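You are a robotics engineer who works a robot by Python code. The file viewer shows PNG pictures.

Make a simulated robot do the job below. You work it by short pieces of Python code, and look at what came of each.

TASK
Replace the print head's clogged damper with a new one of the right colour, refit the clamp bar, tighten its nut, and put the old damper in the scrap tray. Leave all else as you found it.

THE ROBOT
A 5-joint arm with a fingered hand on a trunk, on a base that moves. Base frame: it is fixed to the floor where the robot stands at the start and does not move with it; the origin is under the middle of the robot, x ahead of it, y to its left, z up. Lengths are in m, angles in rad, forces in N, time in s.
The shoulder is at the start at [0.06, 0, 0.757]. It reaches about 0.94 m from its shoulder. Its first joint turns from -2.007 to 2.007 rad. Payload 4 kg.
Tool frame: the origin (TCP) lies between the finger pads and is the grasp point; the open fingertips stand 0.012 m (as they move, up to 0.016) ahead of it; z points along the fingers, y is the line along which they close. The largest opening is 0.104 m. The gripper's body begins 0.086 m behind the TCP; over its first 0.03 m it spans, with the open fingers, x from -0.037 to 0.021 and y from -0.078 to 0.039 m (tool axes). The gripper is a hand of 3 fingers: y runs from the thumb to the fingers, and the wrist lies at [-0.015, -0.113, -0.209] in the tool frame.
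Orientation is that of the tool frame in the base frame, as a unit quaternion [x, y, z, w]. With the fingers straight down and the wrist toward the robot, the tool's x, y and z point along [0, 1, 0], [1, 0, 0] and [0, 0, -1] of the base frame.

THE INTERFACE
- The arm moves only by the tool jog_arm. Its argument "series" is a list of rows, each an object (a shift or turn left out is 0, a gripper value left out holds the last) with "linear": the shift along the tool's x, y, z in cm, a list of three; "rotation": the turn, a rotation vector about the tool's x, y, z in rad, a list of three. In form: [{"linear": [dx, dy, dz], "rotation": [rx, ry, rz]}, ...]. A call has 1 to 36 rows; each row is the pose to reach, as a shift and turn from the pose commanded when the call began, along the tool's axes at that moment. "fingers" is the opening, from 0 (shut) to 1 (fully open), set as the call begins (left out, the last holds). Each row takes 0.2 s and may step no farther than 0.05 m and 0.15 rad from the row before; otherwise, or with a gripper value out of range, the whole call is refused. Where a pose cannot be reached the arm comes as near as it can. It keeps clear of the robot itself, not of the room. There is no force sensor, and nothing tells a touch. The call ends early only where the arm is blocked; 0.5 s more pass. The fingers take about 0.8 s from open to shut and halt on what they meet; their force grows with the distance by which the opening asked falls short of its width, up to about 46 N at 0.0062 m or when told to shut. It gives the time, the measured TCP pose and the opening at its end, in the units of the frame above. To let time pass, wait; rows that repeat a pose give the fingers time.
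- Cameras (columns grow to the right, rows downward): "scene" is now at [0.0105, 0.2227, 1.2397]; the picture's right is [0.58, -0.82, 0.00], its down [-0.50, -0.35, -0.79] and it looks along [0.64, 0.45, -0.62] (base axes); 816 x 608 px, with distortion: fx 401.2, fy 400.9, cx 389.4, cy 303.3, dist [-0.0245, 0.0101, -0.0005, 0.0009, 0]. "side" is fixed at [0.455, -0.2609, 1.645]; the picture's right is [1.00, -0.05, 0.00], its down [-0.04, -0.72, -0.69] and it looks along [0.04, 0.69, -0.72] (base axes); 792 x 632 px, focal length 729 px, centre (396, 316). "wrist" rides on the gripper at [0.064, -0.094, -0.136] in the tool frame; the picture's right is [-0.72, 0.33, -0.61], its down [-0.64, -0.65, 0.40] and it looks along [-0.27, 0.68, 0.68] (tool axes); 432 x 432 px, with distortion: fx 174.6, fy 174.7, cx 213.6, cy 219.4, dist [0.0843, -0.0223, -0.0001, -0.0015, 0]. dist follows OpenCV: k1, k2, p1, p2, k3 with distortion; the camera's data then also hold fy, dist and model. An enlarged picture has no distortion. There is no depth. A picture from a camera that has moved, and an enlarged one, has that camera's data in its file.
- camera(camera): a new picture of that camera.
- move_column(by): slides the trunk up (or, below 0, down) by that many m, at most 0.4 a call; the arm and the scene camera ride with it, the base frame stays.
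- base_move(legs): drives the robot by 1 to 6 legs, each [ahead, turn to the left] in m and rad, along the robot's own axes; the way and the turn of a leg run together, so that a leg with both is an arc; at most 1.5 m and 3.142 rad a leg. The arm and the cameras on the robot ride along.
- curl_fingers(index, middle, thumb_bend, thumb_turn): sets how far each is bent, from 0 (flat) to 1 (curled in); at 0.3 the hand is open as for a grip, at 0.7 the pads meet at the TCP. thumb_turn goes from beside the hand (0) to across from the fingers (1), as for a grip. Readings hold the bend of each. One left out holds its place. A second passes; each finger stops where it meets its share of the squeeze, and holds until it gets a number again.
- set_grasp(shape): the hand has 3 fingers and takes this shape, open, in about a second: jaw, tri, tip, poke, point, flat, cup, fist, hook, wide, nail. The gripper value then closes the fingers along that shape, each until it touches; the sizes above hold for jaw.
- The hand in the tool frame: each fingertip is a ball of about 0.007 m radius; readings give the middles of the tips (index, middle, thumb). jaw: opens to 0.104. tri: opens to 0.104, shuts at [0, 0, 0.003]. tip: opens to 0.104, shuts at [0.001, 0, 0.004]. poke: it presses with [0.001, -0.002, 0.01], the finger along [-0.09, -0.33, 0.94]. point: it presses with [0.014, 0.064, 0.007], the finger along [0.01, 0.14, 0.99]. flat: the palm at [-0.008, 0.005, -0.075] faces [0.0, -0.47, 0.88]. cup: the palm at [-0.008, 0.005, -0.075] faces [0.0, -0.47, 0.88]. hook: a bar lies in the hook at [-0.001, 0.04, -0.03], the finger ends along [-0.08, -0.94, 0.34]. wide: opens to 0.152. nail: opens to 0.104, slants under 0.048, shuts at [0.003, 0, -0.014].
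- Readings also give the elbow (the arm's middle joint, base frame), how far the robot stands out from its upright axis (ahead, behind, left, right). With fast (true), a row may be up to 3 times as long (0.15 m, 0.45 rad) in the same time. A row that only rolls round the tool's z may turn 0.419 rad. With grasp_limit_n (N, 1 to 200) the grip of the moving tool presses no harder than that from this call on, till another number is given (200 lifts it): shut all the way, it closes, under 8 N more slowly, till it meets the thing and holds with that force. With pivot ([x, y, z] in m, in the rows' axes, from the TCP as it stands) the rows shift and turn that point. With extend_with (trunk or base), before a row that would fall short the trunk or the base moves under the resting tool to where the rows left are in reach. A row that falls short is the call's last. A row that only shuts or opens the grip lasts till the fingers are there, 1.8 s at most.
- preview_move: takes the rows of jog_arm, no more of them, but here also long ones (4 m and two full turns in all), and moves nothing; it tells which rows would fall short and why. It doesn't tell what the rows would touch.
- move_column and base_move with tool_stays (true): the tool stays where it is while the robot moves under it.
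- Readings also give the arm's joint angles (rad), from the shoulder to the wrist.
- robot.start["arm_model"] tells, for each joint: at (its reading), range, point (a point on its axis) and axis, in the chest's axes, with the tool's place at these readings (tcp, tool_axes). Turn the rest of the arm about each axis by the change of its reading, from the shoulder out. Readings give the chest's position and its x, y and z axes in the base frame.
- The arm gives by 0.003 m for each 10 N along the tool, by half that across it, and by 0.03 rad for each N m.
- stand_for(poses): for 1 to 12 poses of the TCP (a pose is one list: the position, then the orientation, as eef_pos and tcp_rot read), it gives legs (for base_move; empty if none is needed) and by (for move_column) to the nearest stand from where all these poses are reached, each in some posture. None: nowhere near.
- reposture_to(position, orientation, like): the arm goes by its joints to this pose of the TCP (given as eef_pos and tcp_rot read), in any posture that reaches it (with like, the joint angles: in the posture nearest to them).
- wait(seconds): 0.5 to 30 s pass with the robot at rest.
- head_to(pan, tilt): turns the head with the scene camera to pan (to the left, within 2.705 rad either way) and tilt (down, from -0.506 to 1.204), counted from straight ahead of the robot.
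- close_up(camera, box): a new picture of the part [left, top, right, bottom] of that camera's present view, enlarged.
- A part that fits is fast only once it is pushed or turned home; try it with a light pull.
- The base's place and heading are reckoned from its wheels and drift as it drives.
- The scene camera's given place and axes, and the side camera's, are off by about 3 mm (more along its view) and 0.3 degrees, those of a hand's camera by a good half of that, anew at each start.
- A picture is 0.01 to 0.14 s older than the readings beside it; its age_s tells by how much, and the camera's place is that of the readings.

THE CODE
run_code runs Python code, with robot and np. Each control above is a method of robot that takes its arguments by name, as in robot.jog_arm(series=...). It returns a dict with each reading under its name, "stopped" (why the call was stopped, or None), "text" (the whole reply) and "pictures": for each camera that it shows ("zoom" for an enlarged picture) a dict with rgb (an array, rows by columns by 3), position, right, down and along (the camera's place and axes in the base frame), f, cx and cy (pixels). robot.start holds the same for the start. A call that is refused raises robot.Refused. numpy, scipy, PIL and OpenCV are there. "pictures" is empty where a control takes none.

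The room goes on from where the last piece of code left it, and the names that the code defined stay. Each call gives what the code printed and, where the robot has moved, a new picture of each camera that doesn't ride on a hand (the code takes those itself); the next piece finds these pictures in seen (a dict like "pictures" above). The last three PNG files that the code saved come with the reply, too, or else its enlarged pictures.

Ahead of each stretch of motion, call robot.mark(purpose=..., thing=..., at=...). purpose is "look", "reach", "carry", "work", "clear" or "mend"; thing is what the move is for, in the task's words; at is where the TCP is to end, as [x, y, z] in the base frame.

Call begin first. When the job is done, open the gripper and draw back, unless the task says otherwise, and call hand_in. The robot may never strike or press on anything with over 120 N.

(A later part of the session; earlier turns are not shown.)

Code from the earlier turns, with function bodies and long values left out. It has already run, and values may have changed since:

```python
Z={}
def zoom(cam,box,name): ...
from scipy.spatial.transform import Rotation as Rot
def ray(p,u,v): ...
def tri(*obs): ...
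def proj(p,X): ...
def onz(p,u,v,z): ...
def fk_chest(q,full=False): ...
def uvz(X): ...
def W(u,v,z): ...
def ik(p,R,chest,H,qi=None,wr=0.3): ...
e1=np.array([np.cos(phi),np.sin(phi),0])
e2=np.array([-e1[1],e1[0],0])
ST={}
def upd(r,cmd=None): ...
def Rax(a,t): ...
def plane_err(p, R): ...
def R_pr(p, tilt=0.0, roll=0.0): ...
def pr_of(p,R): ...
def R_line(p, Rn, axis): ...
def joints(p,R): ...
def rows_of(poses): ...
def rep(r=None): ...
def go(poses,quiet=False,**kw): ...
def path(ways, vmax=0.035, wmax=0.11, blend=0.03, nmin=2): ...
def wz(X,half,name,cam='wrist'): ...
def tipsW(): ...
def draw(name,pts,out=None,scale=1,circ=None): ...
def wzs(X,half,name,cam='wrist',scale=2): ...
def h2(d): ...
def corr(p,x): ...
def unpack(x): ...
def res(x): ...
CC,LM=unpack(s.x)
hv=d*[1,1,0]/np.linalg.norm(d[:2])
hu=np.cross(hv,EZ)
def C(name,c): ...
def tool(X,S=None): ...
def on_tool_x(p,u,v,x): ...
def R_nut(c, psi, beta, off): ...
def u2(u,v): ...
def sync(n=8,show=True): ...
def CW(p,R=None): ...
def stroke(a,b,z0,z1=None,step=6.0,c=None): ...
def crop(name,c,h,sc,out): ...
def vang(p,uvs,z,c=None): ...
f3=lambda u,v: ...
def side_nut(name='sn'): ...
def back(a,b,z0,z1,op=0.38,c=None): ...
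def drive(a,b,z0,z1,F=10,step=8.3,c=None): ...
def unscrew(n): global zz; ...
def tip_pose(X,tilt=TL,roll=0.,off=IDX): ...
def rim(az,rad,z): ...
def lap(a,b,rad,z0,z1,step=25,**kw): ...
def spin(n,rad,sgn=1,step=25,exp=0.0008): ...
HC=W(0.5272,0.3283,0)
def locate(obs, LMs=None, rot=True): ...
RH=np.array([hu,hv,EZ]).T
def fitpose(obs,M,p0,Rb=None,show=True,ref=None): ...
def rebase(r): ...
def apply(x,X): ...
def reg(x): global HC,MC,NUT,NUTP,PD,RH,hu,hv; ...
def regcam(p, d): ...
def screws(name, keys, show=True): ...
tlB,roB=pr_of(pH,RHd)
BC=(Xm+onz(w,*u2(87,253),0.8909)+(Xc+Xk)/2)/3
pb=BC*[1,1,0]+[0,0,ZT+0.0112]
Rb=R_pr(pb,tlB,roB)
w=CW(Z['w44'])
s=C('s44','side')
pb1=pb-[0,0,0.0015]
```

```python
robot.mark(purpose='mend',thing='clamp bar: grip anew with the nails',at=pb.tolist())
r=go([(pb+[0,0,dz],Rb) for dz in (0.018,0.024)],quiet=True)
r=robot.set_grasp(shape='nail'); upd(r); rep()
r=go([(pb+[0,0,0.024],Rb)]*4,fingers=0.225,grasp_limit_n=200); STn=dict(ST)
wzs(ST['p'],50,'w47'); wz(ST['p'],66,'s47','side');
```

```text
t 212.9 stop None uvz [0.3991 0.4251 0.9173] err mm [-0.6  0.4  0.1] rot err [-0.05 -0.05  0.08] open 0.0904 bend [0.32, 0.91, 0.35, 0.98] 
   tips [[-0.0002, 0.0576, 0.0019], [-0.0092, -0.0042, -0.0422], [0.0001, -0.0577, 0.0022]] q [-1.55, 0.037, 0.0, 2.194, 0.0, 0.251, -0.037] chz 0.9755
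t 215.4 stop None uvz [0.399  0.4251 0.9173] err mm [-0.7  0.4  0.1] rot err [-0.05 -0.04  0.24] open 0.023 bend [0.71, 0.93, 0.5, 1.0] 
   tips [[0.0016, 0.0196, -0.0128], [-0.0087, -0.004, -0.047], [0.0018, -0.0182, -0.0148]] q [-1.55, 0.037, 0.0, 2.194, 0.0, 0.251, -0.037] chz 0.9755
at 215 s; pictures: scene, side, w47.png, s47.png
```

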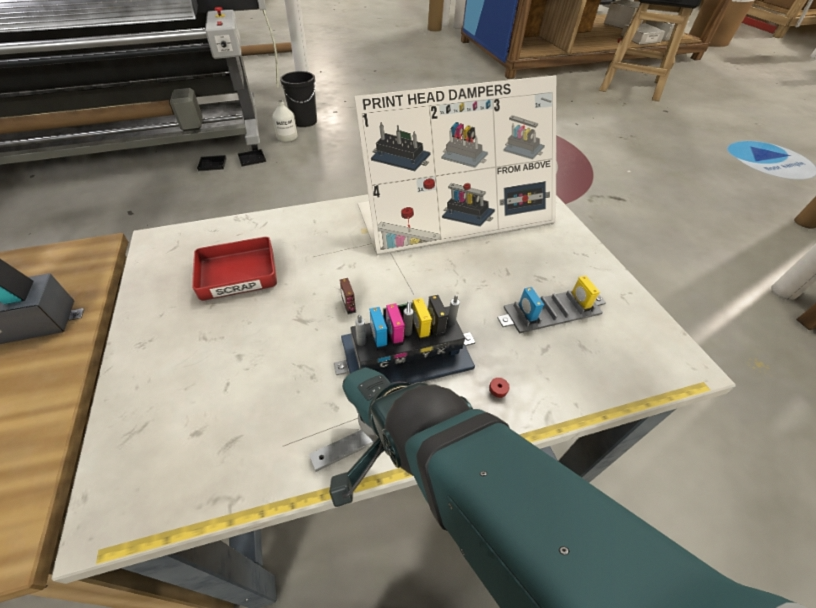

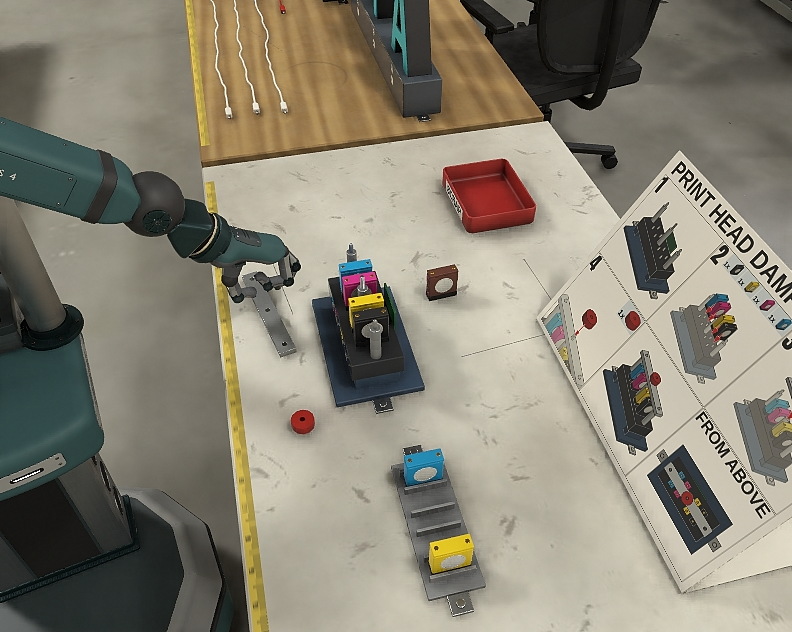

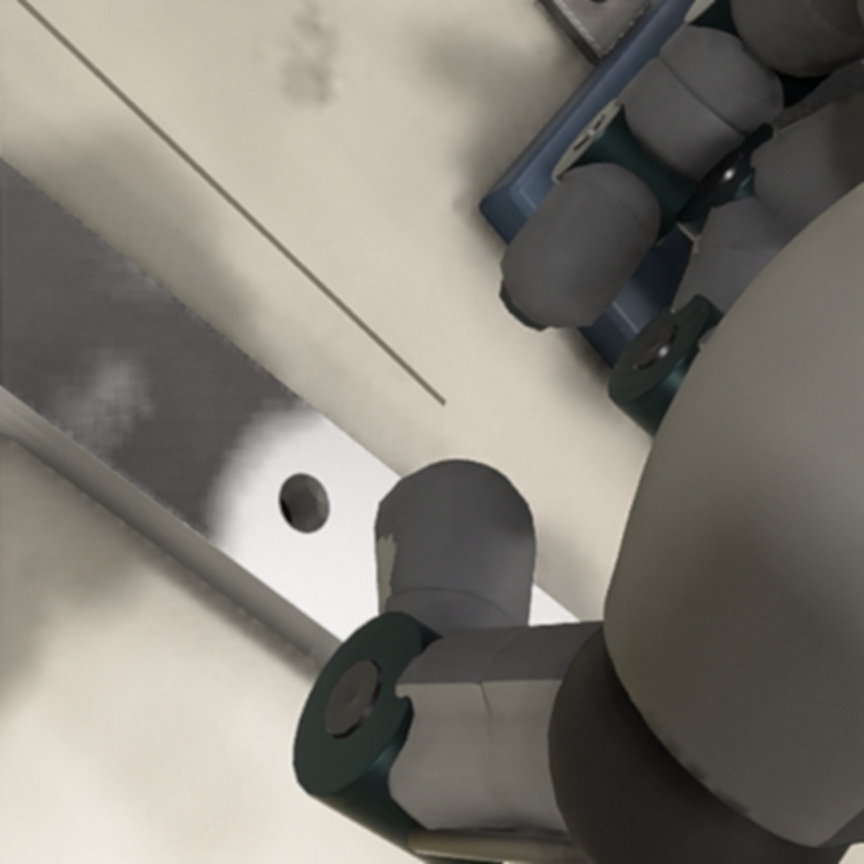

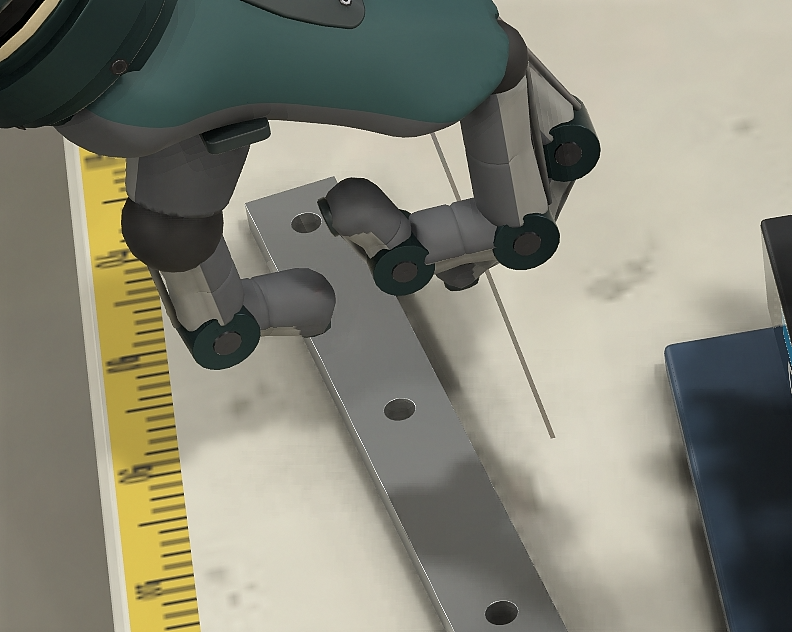

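```python
s=C('s46','side'); Xm=onz(s,384,328,0.8903); Xc=onz(s,306.5,174.5,0.8903); Xk=onz(s,468,496,0.8903); d=uvz(Xc-Xk)
BC=(Xm+Xc+Xk)/3; print(uvz(BC),'yaw',np.degrees(np.arctan2(-d[0],d[1])))
NO=np.array([0.0017,0.0003,-0.0138])
tlB=np.radians(-2.2)
pn,Rn=tip_pose(BC*[1,1,0]+[0,0,0.881+0.0075],tlB,roB,NO); print(uvz(pn),'hand yaw',np.degrees(np.arctan2(Rn[:,1]@e2,Rn[:,1]@e1)))
ps=[(pn+[0,0,dz],Rn) for dz in (0.040,0.032,0.02,0.01,0.004,0.001,-0.001,-0.002)]
r=go(ps,fingers=0.335); print([uvz(t-BC*[1,1,0]) for t in tipsW()])
wzs(BC,50,'w48'); wz(BC,66,'s48','side');
```

```text
[0.3992 0.4248 0.8903] yaw 11.659639771641622
[0.3998 0.4229 0.8747] hand yaw 10.663623191560832
t 217.3 stop None uvz [0.3992 0.4227 0.8742] err mm [-0.5 -0.1  1.5] rot err [-0.03  0.1  -0.1 ] open 0.0338 bend [0.68, 0.93, 0.48, 1.0] 
   tips [[0.0021, 0.0237, -0.0131], [-0.0087, -0.004, -0.047], [0.0024, -0.0247, -0.0152]] q [-1.546, 0.113, 0.0, 2.262, 0.0, 0.084, -0.035] chz 0.9756
[array([0.0224, 0.0046, 0.8881]), array([-0.0041, -0.0107,  0.9212]), array([-0.0252, -0.004 ,  0.8884])]
at 217 s; pictures: scene, side, w48.png, s48.png
```

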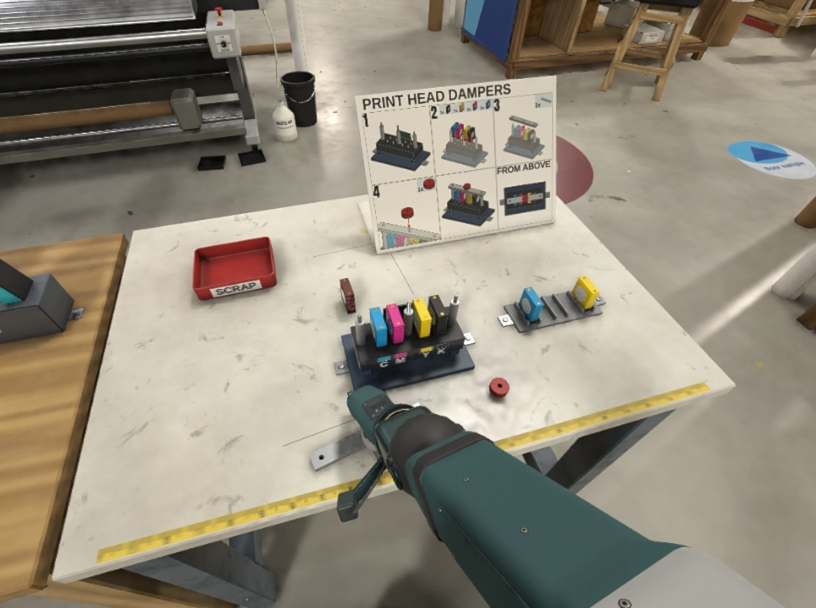

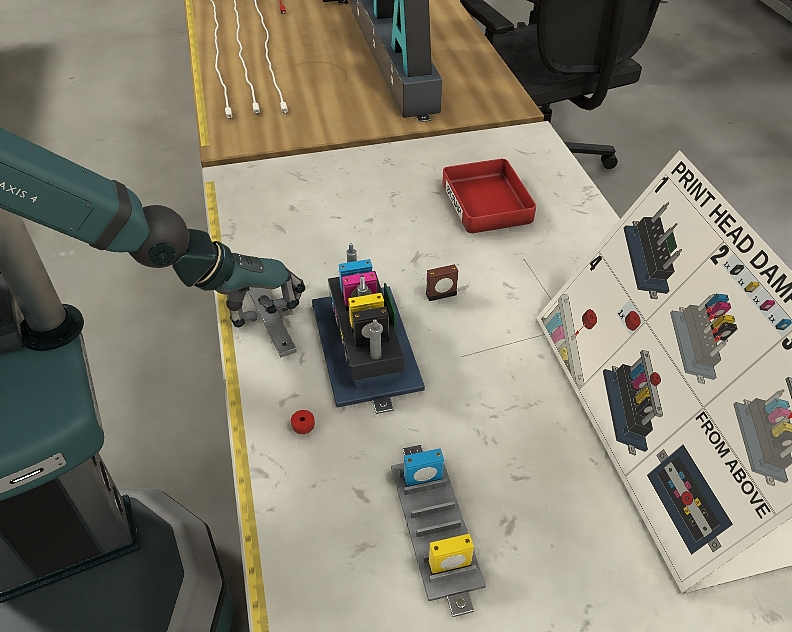

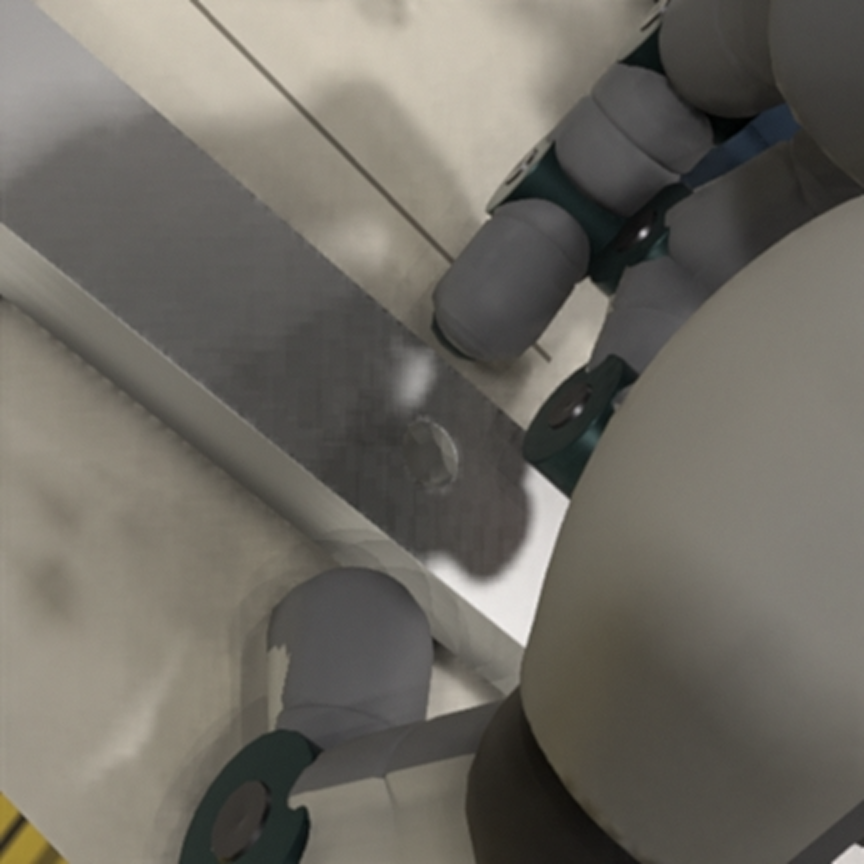

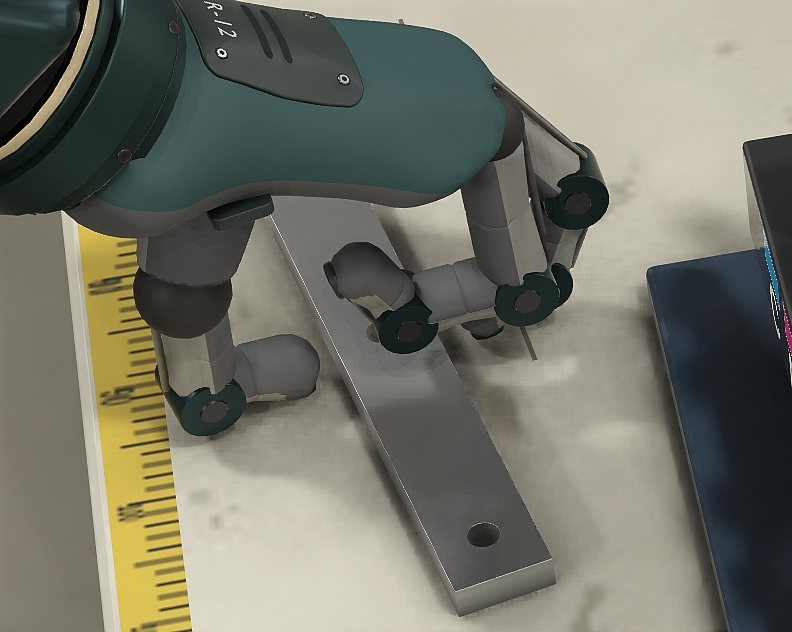

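```python
pn1=pn+0.001*Rn[:,1]
r=go([(pn1-[0,0,0.0035],Rn)]*2); print([uvz(t-BC*[1,1,0]) for t in tipsW()])
r=go([(pn1-[0,0,0.0035],Rn)],fingers=0.0,grasp_limit_n=7); print([uvz(t-BC*[1,1,0]) for t in tipsW()])
wzs(BC,50,'w49'); wz(BC,66,'s49','side');
```

```text
t 218.2 stop None uvz [0.4005 0.4226 0.8718] err mm [-0.2 -0.5  0.5] rot err [-0.03  0.1  -0.1 ] open 0.0348 bend [0.68, 0.93, 0.48, 1.0] 
   tips [[0.0023, 0.0237, -0.0144], [-0.0087, -0.004, -0.047], [0.002, -0.0258, -0.0149]] q [-1.546, 0.115, 0.0, 2.262, 0.0, 0.082, -0.035] chz 0.9756
[array([0.0237, 0.0046, 0.887 ]), array([-0.0028, -0.0108,  0.9188]), array([-0.0249, -0.0047,  0.8857])]
t 219.1 stop None uvz [0.4006 0.4228 0.8721] err mm [-0.2 -0.3  0.8] rot err [-0.11  0.02  0.06] open 0.0203 bend [0.73, 0.93, 0.5, 1.0] 
   tips [[0.0025, 0.0161, -0.0131], [-0.0087, -0.004, -0.047], [0.0016, -0.02, -0.0147]] q [-1.546, 0.115, 0.0, 2.262, 0.0, 0.08, -0.035] chz 0.9756
[array([0.0162, 0.0037, 0.8857]), array([-0.0028, -0.0105,  0.9191]), array([-0.0191, -0.0039,  0.886 ])]
at 219 s; pictures: scene, side, w49.png, s49.png
```

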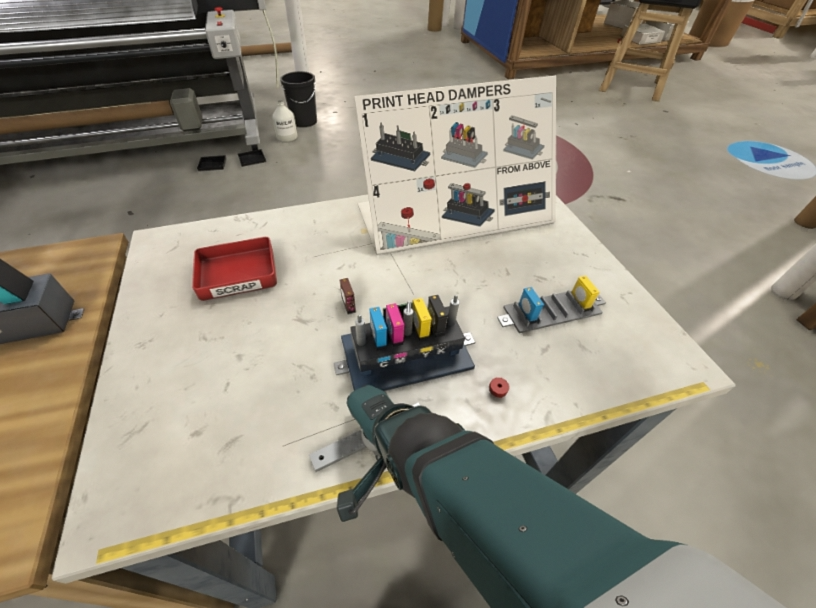

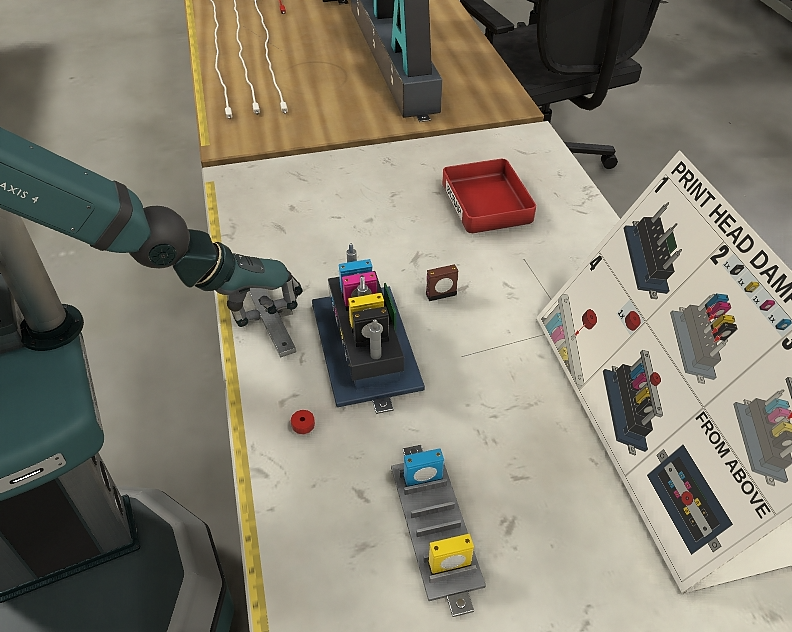

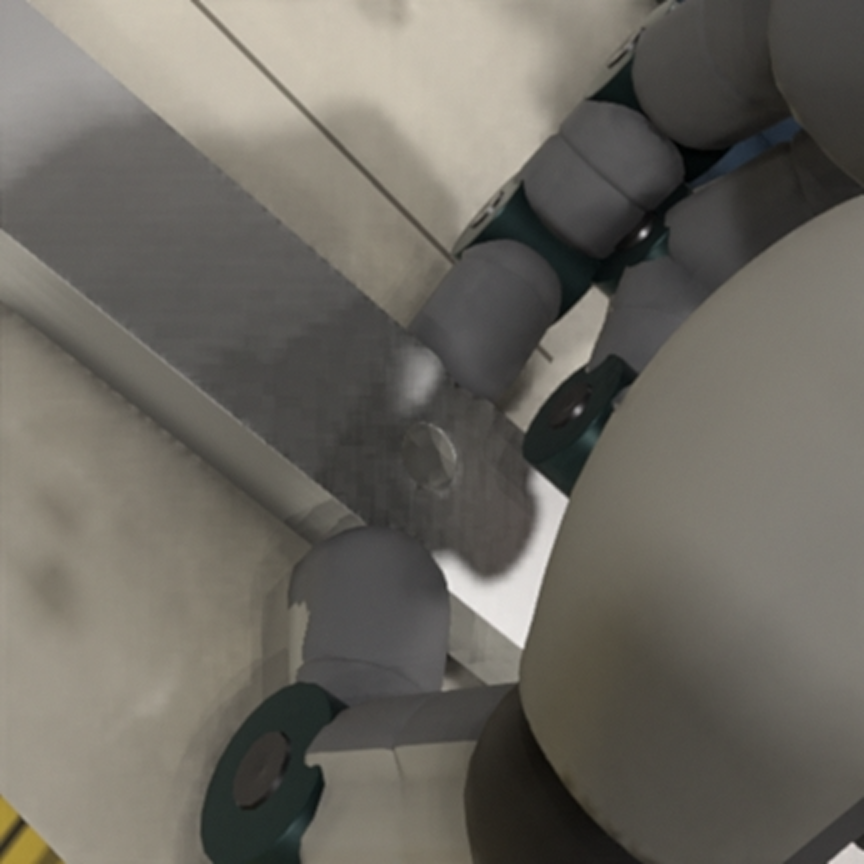

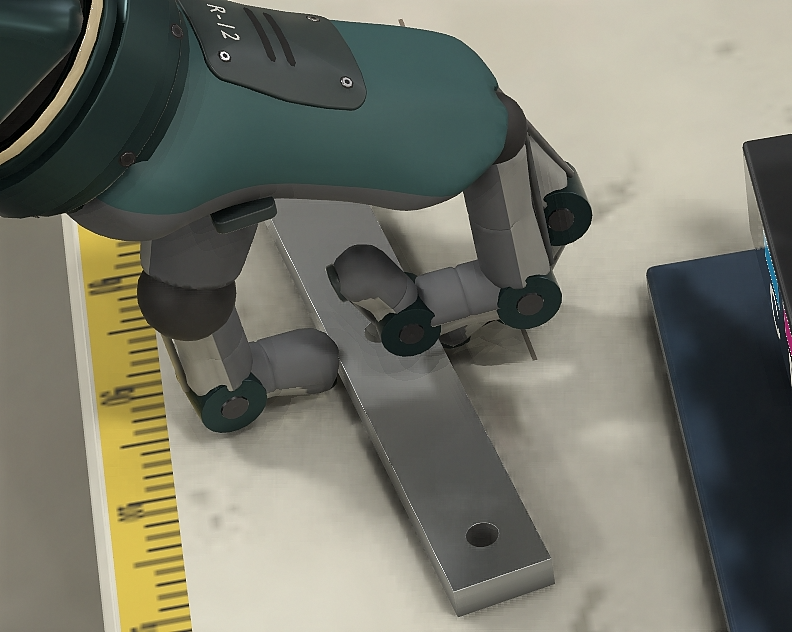

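```python
robot.mark(purpose='carry',thing='clamp bar',at=(HC+[0,0,0.985]).tolist())
r=go([(pn1+[0,0,dz],Rn) for dz in (-0.001,0.004,0.011,0.016)])
wzs(ST['p']+[0,0,0.014],90,'w50'); wz(BC+[0,0,0.02],80,'s50','side');
```

```text
t 220.4 stop None uvz [0.402  0.4223 0.8926] err mm [ 1.3 -0.7  1.8] rot err [-0.11  0.02  0.06] open 0.0179 bend [0.72, 1.0, 0.5, 1.0] 
   tips [[0.0025, 0.0161, -0.0131], [-0.0093, -0.0041, -0.0564], [0.0028, -0.0191, -0.0138]] q [-1.546, 0.079, 0.0, 2.241, 0.0, 0.136, -0.037] chz 0.9755
at 220 s; pictures: scene, side, w50.png, s50.png
```

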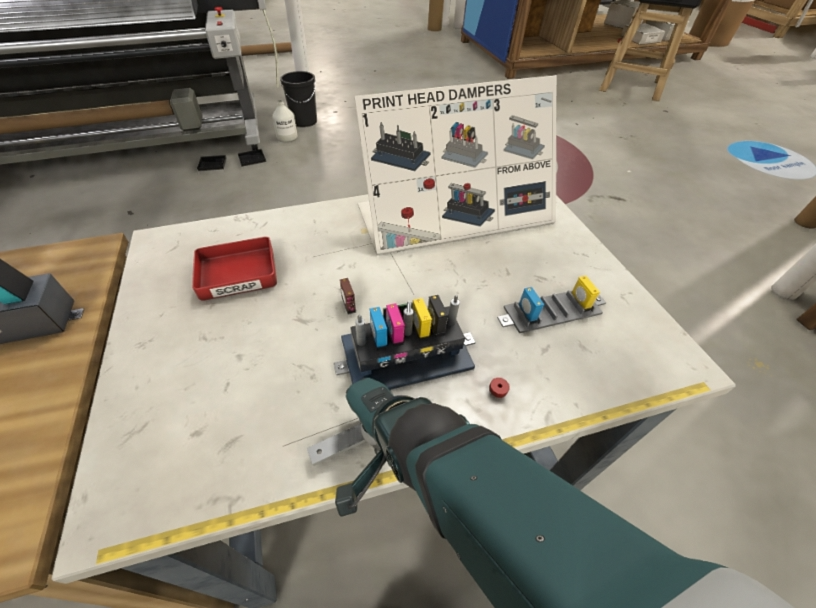

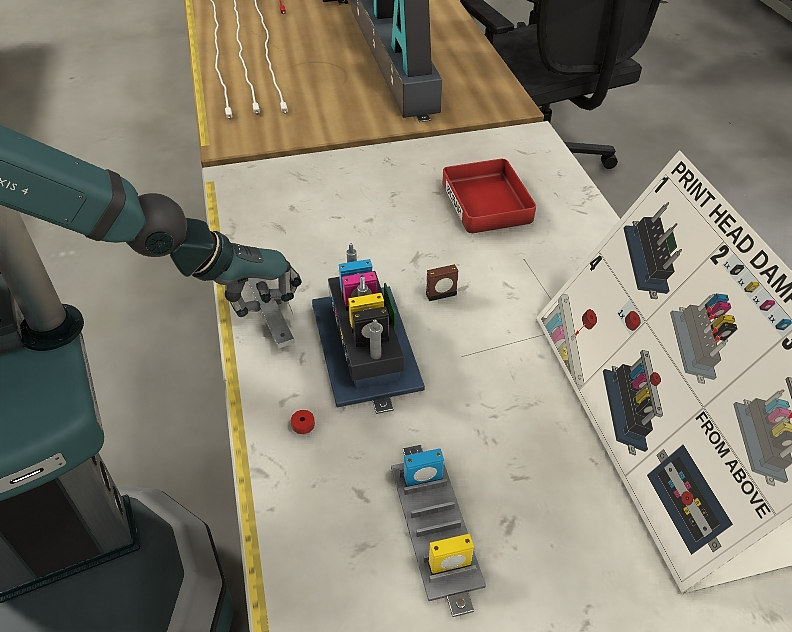

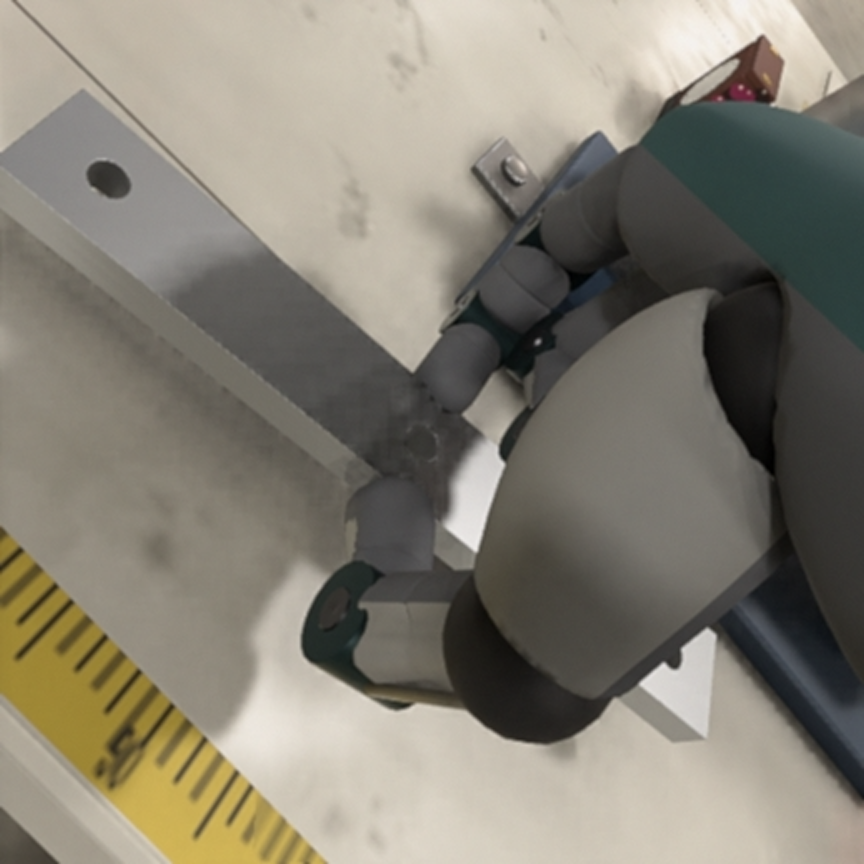

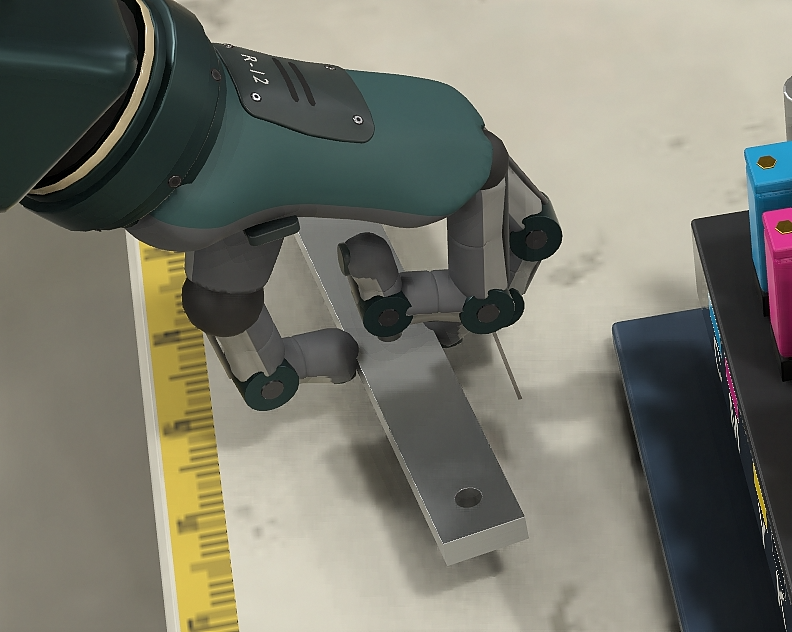

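```python
BM={'C':(0,.0733,0),'m':(0,0,0),'K':(0,-.0733,0),'Cf':(-.0118,.087,0),'Cb':(.0118,.087,0),'Kf':(-.0118,-.087,0),'Kb':(.0118,-.087,0),'Kf0':(-.0118,-.087,-.009),'Kb0':(.0118,-.087,-.009),'Cf0':(-.0118,.087,-.009)}
pb_,Rb_=fitpose([(C('s50','side'),{'K':(468,497),'Kf':(446,541),'Kb':(527,516)}),(CW(Z['w50']),h2({'C':(108,179),'m':(422,442),'Cb':(82,89),'Kf':(707,739),'Kf0':(674,741)}))],BM,ST['p'])
tB=tool(pb_); RBt=ST['R'].T@Rb_; print(tB)
def bar_pose(X,roll):
    p,R=tip_pose(X,tlB,roll,tB); return p,R,np.degrees(Rot.from_matrix(RH.T@R@RBt).as_rotvec())
for ro_ in (-3,-2,-1,0): print(ro_,bar_pose(HC+[0,0,1.028],np.radians(ro_))[2])
```

```text
pos [0.399  0.4247 0.9075] rot deg [-1.4  1.  11.5] res [ 0.3  0.5 -2.4  1.8 -1.8  0.9  0.3  0.5  1.4 -0.8 -0.5  0.4  1.4 -4.1
  0.2 -2.6]
[ 0.0026 -0.0019 -0.0151]
-3 [-1.8928  1.084   1.1497]
-2 [-1.2535  1.0717  0.3316]
-1 [-0.6141  1.0589 -0.486 ]
0 [ 0.0253  1.0454 -1.3031]
at 220 s; pictures: none, as the robot has not moved
```

```python
def nrm(name,u,v):
    p=Z[name]; u,v=u2(u,v); return np.array([(u-p['cx'])/p['f'],(v-p['cy'])/p['f']])
wzs(ST['p']+[0,0,0.014],50,'w50b')
a=nrm('w49',430,457); b=nrm('w50',422,442); print(a,b,(b-a)*0.167*1000)
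p=Z['w50']; X=pb_; print('per mm down',(proj(p,X-[0,0,.001])-proj(p,X))/p['f']*167,'per mm out',(proj(p,X+.001*ST['R'][:,1])-proj(p,X))/p['f']*167,'per mm left',(proj(p,X+.001*ST['R'][:,0])-proj(p,X))/p['f']*167)
```

```text
[0.0069 0.1711] [0.002  0.1661] [-0.8219 -0.8269]
per mm down [-0.6611  0.3179] per mm out [ 0.3337 -0.7831] per mm left [-0.7422 -0.618 ]
at 220 s; pictures: w50b.png
```

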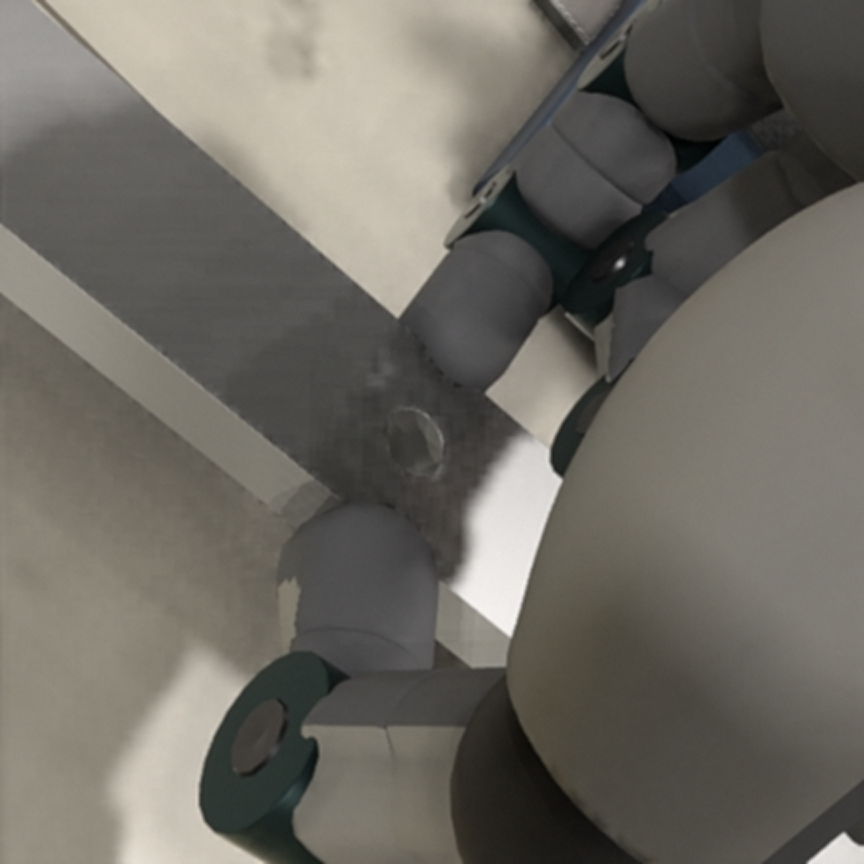

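```python
roH=np.radians(-1.5)
p,R,_=bar_pose(HC+[0,0,1.0275],roH); print(uvz(p))
ps=path([(W(0.405,0.41,1.035),tlB,roB),(p+[0,0,0.02],tlB,roH),(p+[0,0,0.002],tlB,roH)],vmax=0.024,blend=0.04)+[(p,R)]
r=go(ps)
wzs(HC+[0,0,1.02],85,'w51'); wz(HC+[0,0,1.012],72,'s51','side'); wz(HC+[0,0,1.012],72,'c51','scene');
```

```text
[0.5255 0.3283 1.0126]
t 224.2 stop None uvz [0.5255 0.3287 1.0123] err mm [ 0.   0.4 -0.3] rot err [-0.31 -0.05  0.16] open 0.0179 bend [0.72, 1.0, 0.5, 1.0] 
   tips [[0.0025, 0.0161, -0.0131], [-0.0096, -0.0028, -0.0592], [0.0022, -0.0181, -0.0148]] q [-1.353, 0.239, 0.0, 1.66, 0.0, 0.559, -0.031] chz 0.9755
at 224 s; pictures: scene, side, w51.png, s51.png, c51.png
```

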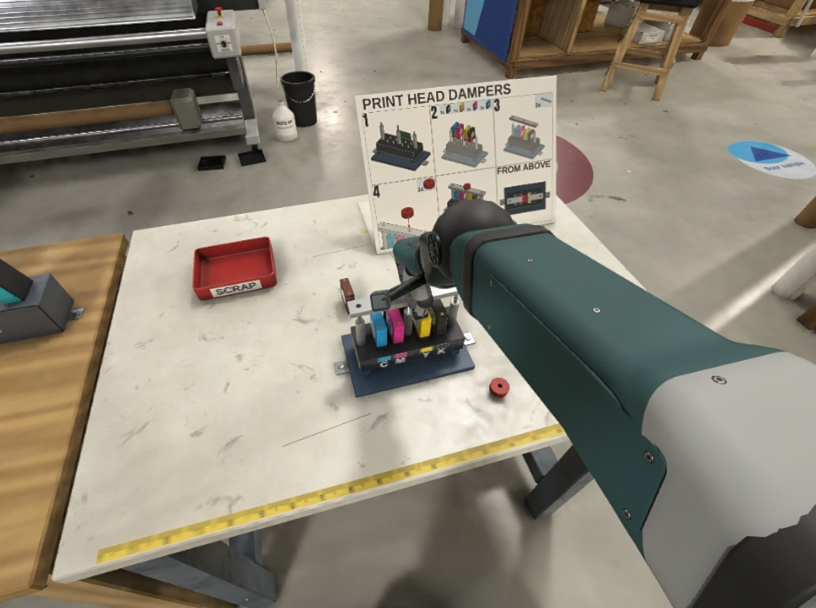

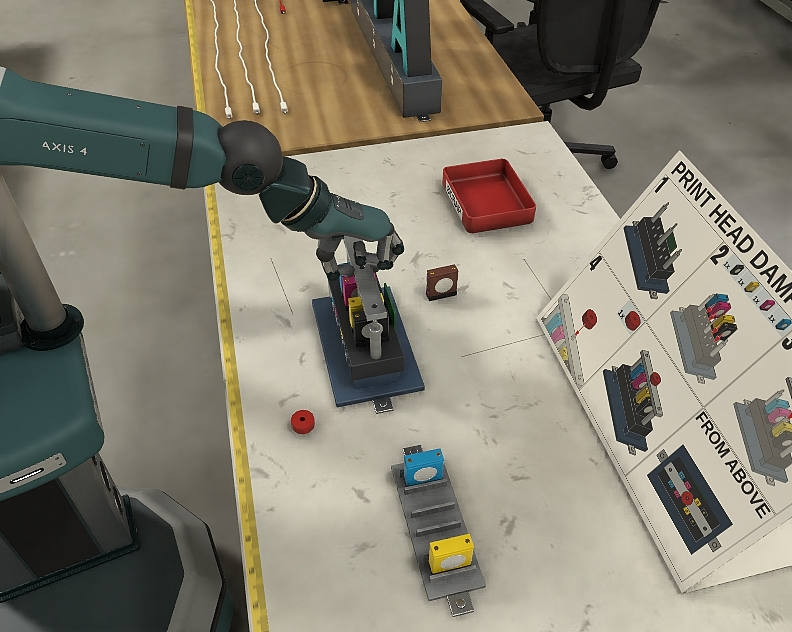

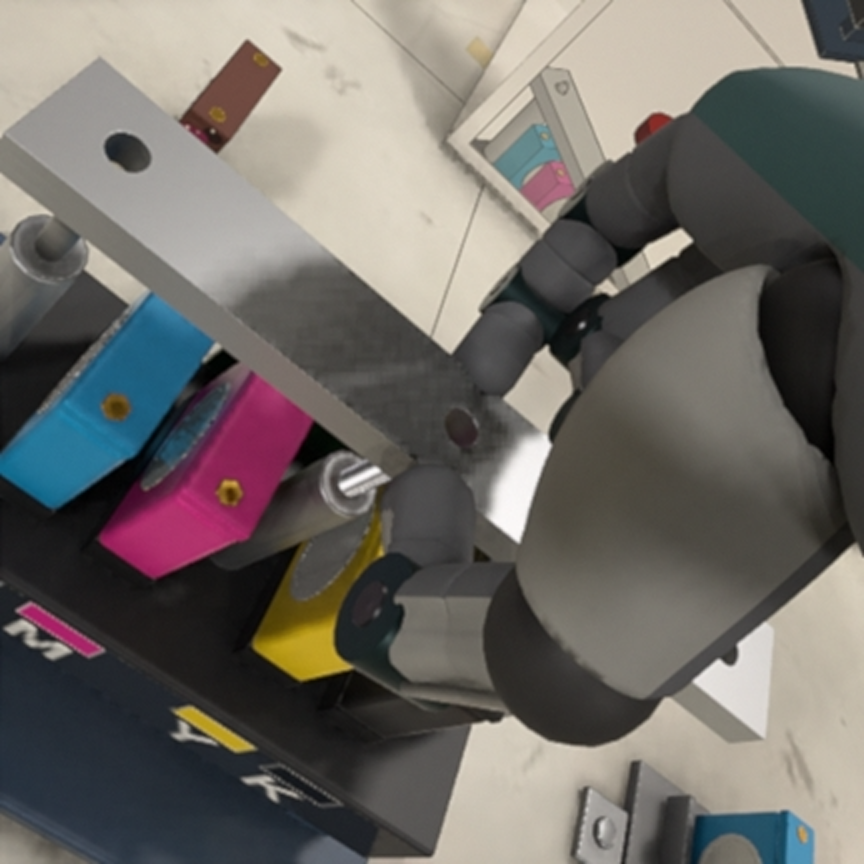

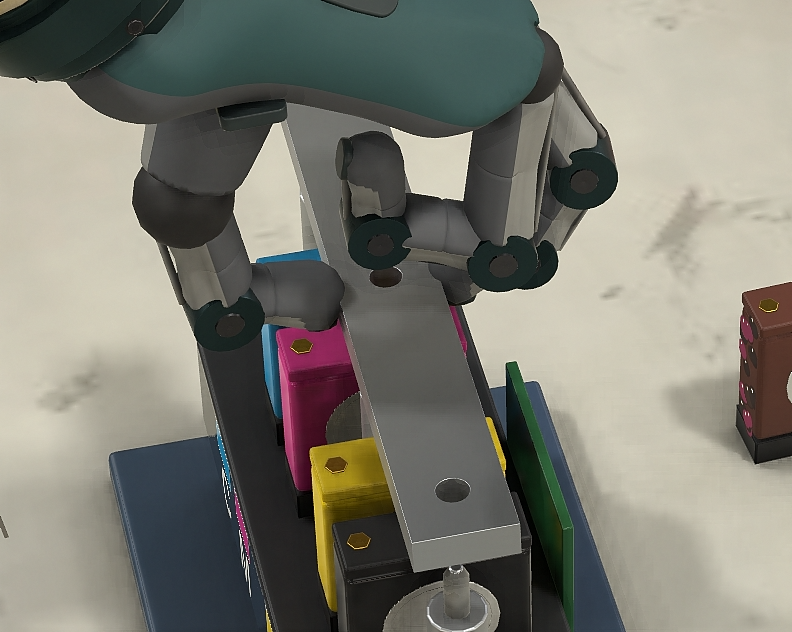

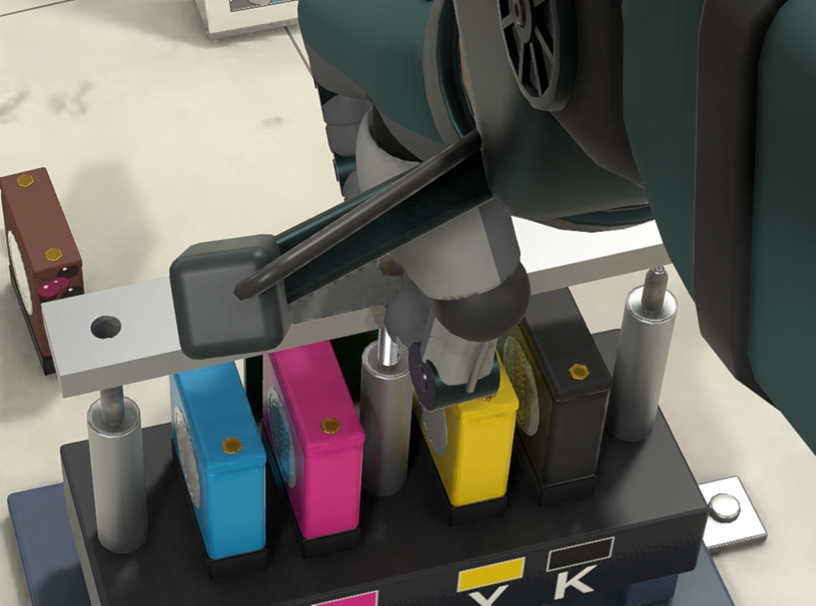

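```python
LM['Mf2']=LM['Mf']-0.0007*hv
w=regcam(CW(Z['w51']),h2({'Cf':(116,406),'Mf2':(230,492),'Of':(218,114),'Ob':(261,59)}))
c=regcam(C('c51','scB'),{'Cf':(232,445),'Kf':(579,371),'Of':(53,255),'Ob':(25,180),'pinK':(658,270),'boltK':(725,505)})
s=regcam(C('s51','side'),{'Kf':(358.5,541),'pinK':(456,568),'Of':(768,305.5)})
AXC=(LM['pinC']+LM['pinK'])/2*[1,1,0]
pb_,Rb_=fitpose([(s,{'K':(452,489.5),'m':(385.5,276),'Kf':(411,542),'Kb':(519,523)}),(w,h2({'C':(128,151),'m':(461,427),'Cb':(100,58),'Cf':(3,134),'Kf':(765,738),'Kf0':(728,741)})),(c,{'C':(105.5,326),'Cf':(59,376),'Cb':(43,303)})],BM,ST['p'],ref=AXC)
for k in 'CmK': print(k,(1000*RH.T@(pb_+Rb_@(np.array(BM[k])+[0,0,-.009])-AXC-RH@np.array(BM[k]))).round(1))
print(tool(pb_), (1000*RH.T@(LM['stud']-AXC)).round(1))
```

```text
cam shift [-1.3  0.8  1.3] res 0.7
 cam shift [-0.5  0.2  0. ] res 1.4
 cam shift [ 0.   0.3 -0.2] res 1.2
pos [   0.25   -0.08 1028.35] rot deg [-1.8 -0.4 -0.5] res [-0.2 -0.5 -0.5 -0.1  0.1 -1.1 -0.  -0.6 -0.1  1.2 -0.7  0.   0.3  0.4
  1.4 -0.1 -1.6 -0.5 -1.7  0.1  0.8  0.6  1.7 -1.3 -0.8  0.2]
C [   1.    -0.4 1017. ]
m [   0.3   -0.4 1019.4]
K [  -0.3   -0.3 1021.7]
[ 0.0024 -0.0013 -0.0162] [  -0.4    0.1 1012.7]
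at 224 s; pictures: none, as the robot has not moved
```

```python
pH=ST['cp']-0.0004*hu+0.0004*hv; RHd=R_pr(pH,tlB,roH)
robot.mark(purpose='work',thing='clamp bar: lower onto its pins',at=(pH-[0,0,0.027]).tolist())
r=go([(pH-[0,0,dz],RHd) for dz in (0.002,0.0045,0.007,0.0095,0.012,0.014)])
wzs(HC+[0,0,1.01],85,'w52'); wz(HC+[0,0,1.012],72,'s52','side'); wz(HC+[0,0,1.012],72,'c52','scene');
```

```text
t 225.7 stop None uvz [0.5247 0.3285 0.9984] err mm [-0.4 -0.2 -0.2] rot err [-0.15 -0.07  0.13] open 0.0179 bend [0.72, 1.0, 0.5, 1.0] 
   tips [[0.0025, 0.0161, -0.0131], [-0.0081, -0.0017, -0.0589], [0.0022, -0.0181, -0.0148]] q [-1.353, 0.25, 0.0, 1.684, 0.0, 0.522, -0.031] chz 0.9755
at 226 s; pictures: scene, side, w52.png, s52.png, c52.png
```

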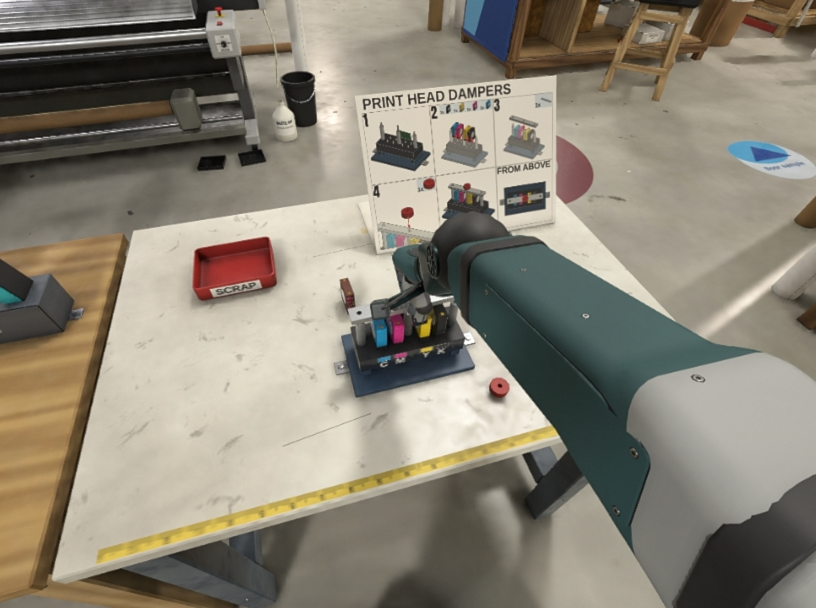

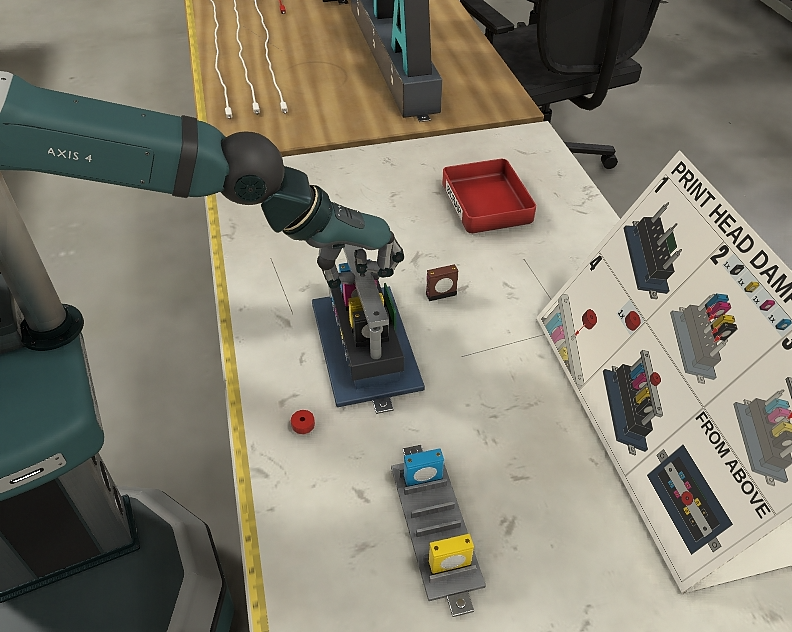

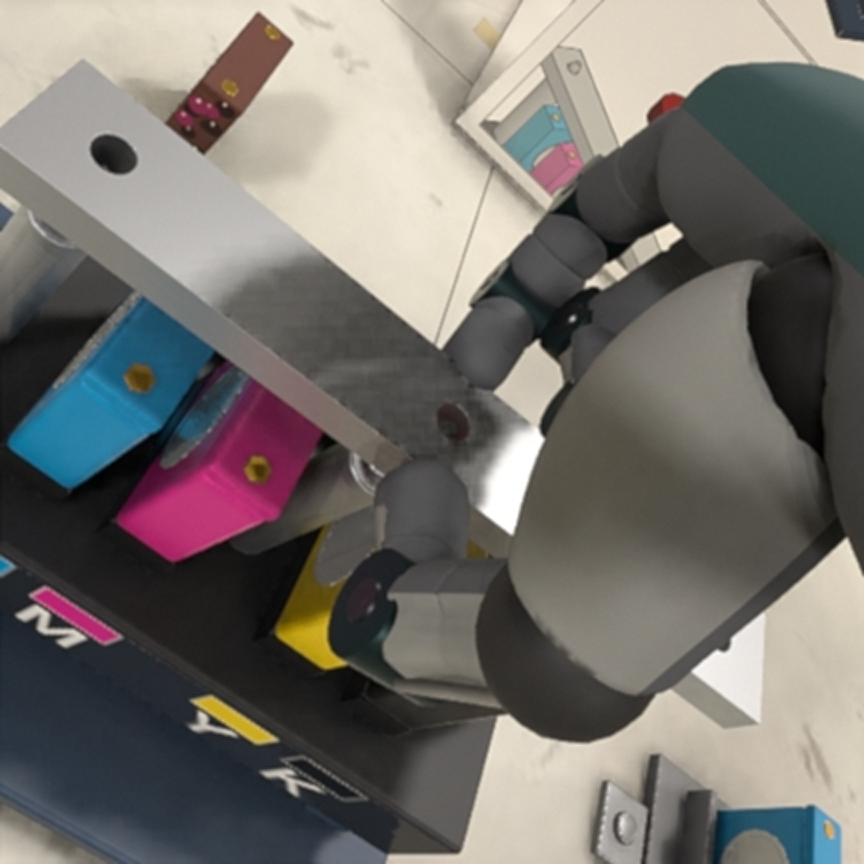

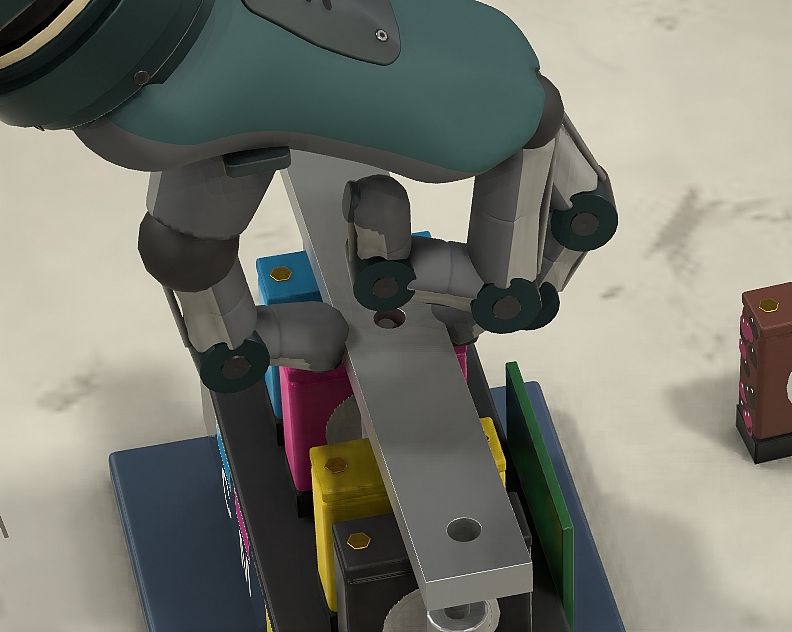

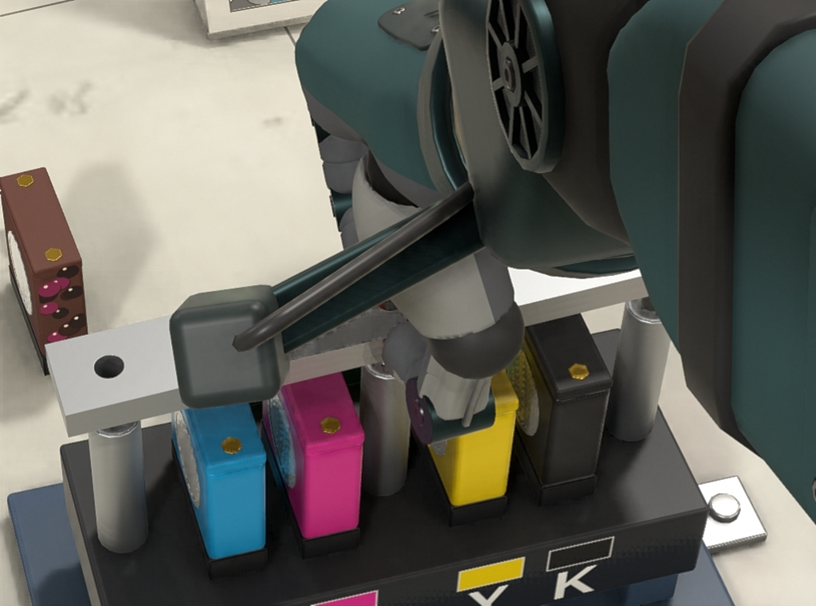

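```python
w=regcam(CW(Z['w52']),h2({'Cf':(139,378),'Mf2':(258,469),'Of':(230,88),'Ob':(272,32)}))
c=regcam(C('c52','scB'),{'Cf':(232,445),'Kf':(579,371),'Of':(53,255),'Ob':(25,180),'boltK':(725,505)})
s=regcam(C('s52','side'),{'Kf':(358.5,541),'Cf':(281,274),'Of':(768,305.5)})
pb_,Rb_=fitpose([(s,{'K':(464,529),'m':(389.5,318.5),'Kf':(425,583),'Kb':(532,563)}),(w,h2({'C':(113,153),'m':(453,422),'Cb':(84,60),'Kf':(760,721),'Kf0':(724,726)})),(c,{'C':(108.5,366),'Cf':(63,416),'Cb':(46,343)})],BM,ST['p'],ref=AXC)
for k in 'CmK': print(k,(1000*RH.T@(pb_+Rb_@(np.array(BM[k])+[0,0,-.009])-AXC-RH@np.array(BM[k]))).round(1))
```

```text
cam shift [-1.8 -0.4  0.4] res 1.2
 cam shift [-0.4  0.2 -0.1] res 0.8
 cam shift [-0.1 -0.4  0.4] res 0.5
pos [   0.91    0.1  1014.74] rot deg [-2.   0.5  0.8] res [-0.6  0.2  0.2 -0.1  0.  -2.1 -1.  -1.   1.1  1.  -0.7 -0.6  0.4  0.4
 -2.2 -0.9 -2.6 -0.7  1.  -0.1  3.  -1.9 -0.2  1.2]
C [  -0.2   -0.3 1003.2]
m [   0.8   -0.2 1005.7]
K [   1.9   -0.2 1008.3]
at 226 s; pictures: none, as the robot has not moved
```

```python
pH2=pH-0.0009*hu; RHd=R_pr(pH2,tlB,roH)
r=go([(pH2-[0,0,dz],RHd) for dz in (0.0142,0.0155,0.0175,0.0195,0.0215,0.0235,0.025)])
wzs(HC+[0,0,1.0],85,'w53'); wz(HC+[0,0,1.012],72,'s53','side'); wz(HC+[0,0,1.012],72,'c53','scene');
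```

```text
t 227.4 stop None uvz [0.5238 0.3277 0.9879] err mm [-0.4 -1.   0.3] rot err [-0.31 -0.05  0.13] open 0.0179 bend [0.72, 1.0, 0.5, 1.0] 
   tips [[0.0025, 0.0161, -0.0131], [-0.0081, -0.0017, -0.0589], [0.0022, -0.0181, -0.0148]] q [-1.353, 0.257, 0.0, 1.709, 0.0, 0.492, -0.031] chz 0.9755
at 227 s; pictures: scene, side, w53.png, s53.png, c53.png
```

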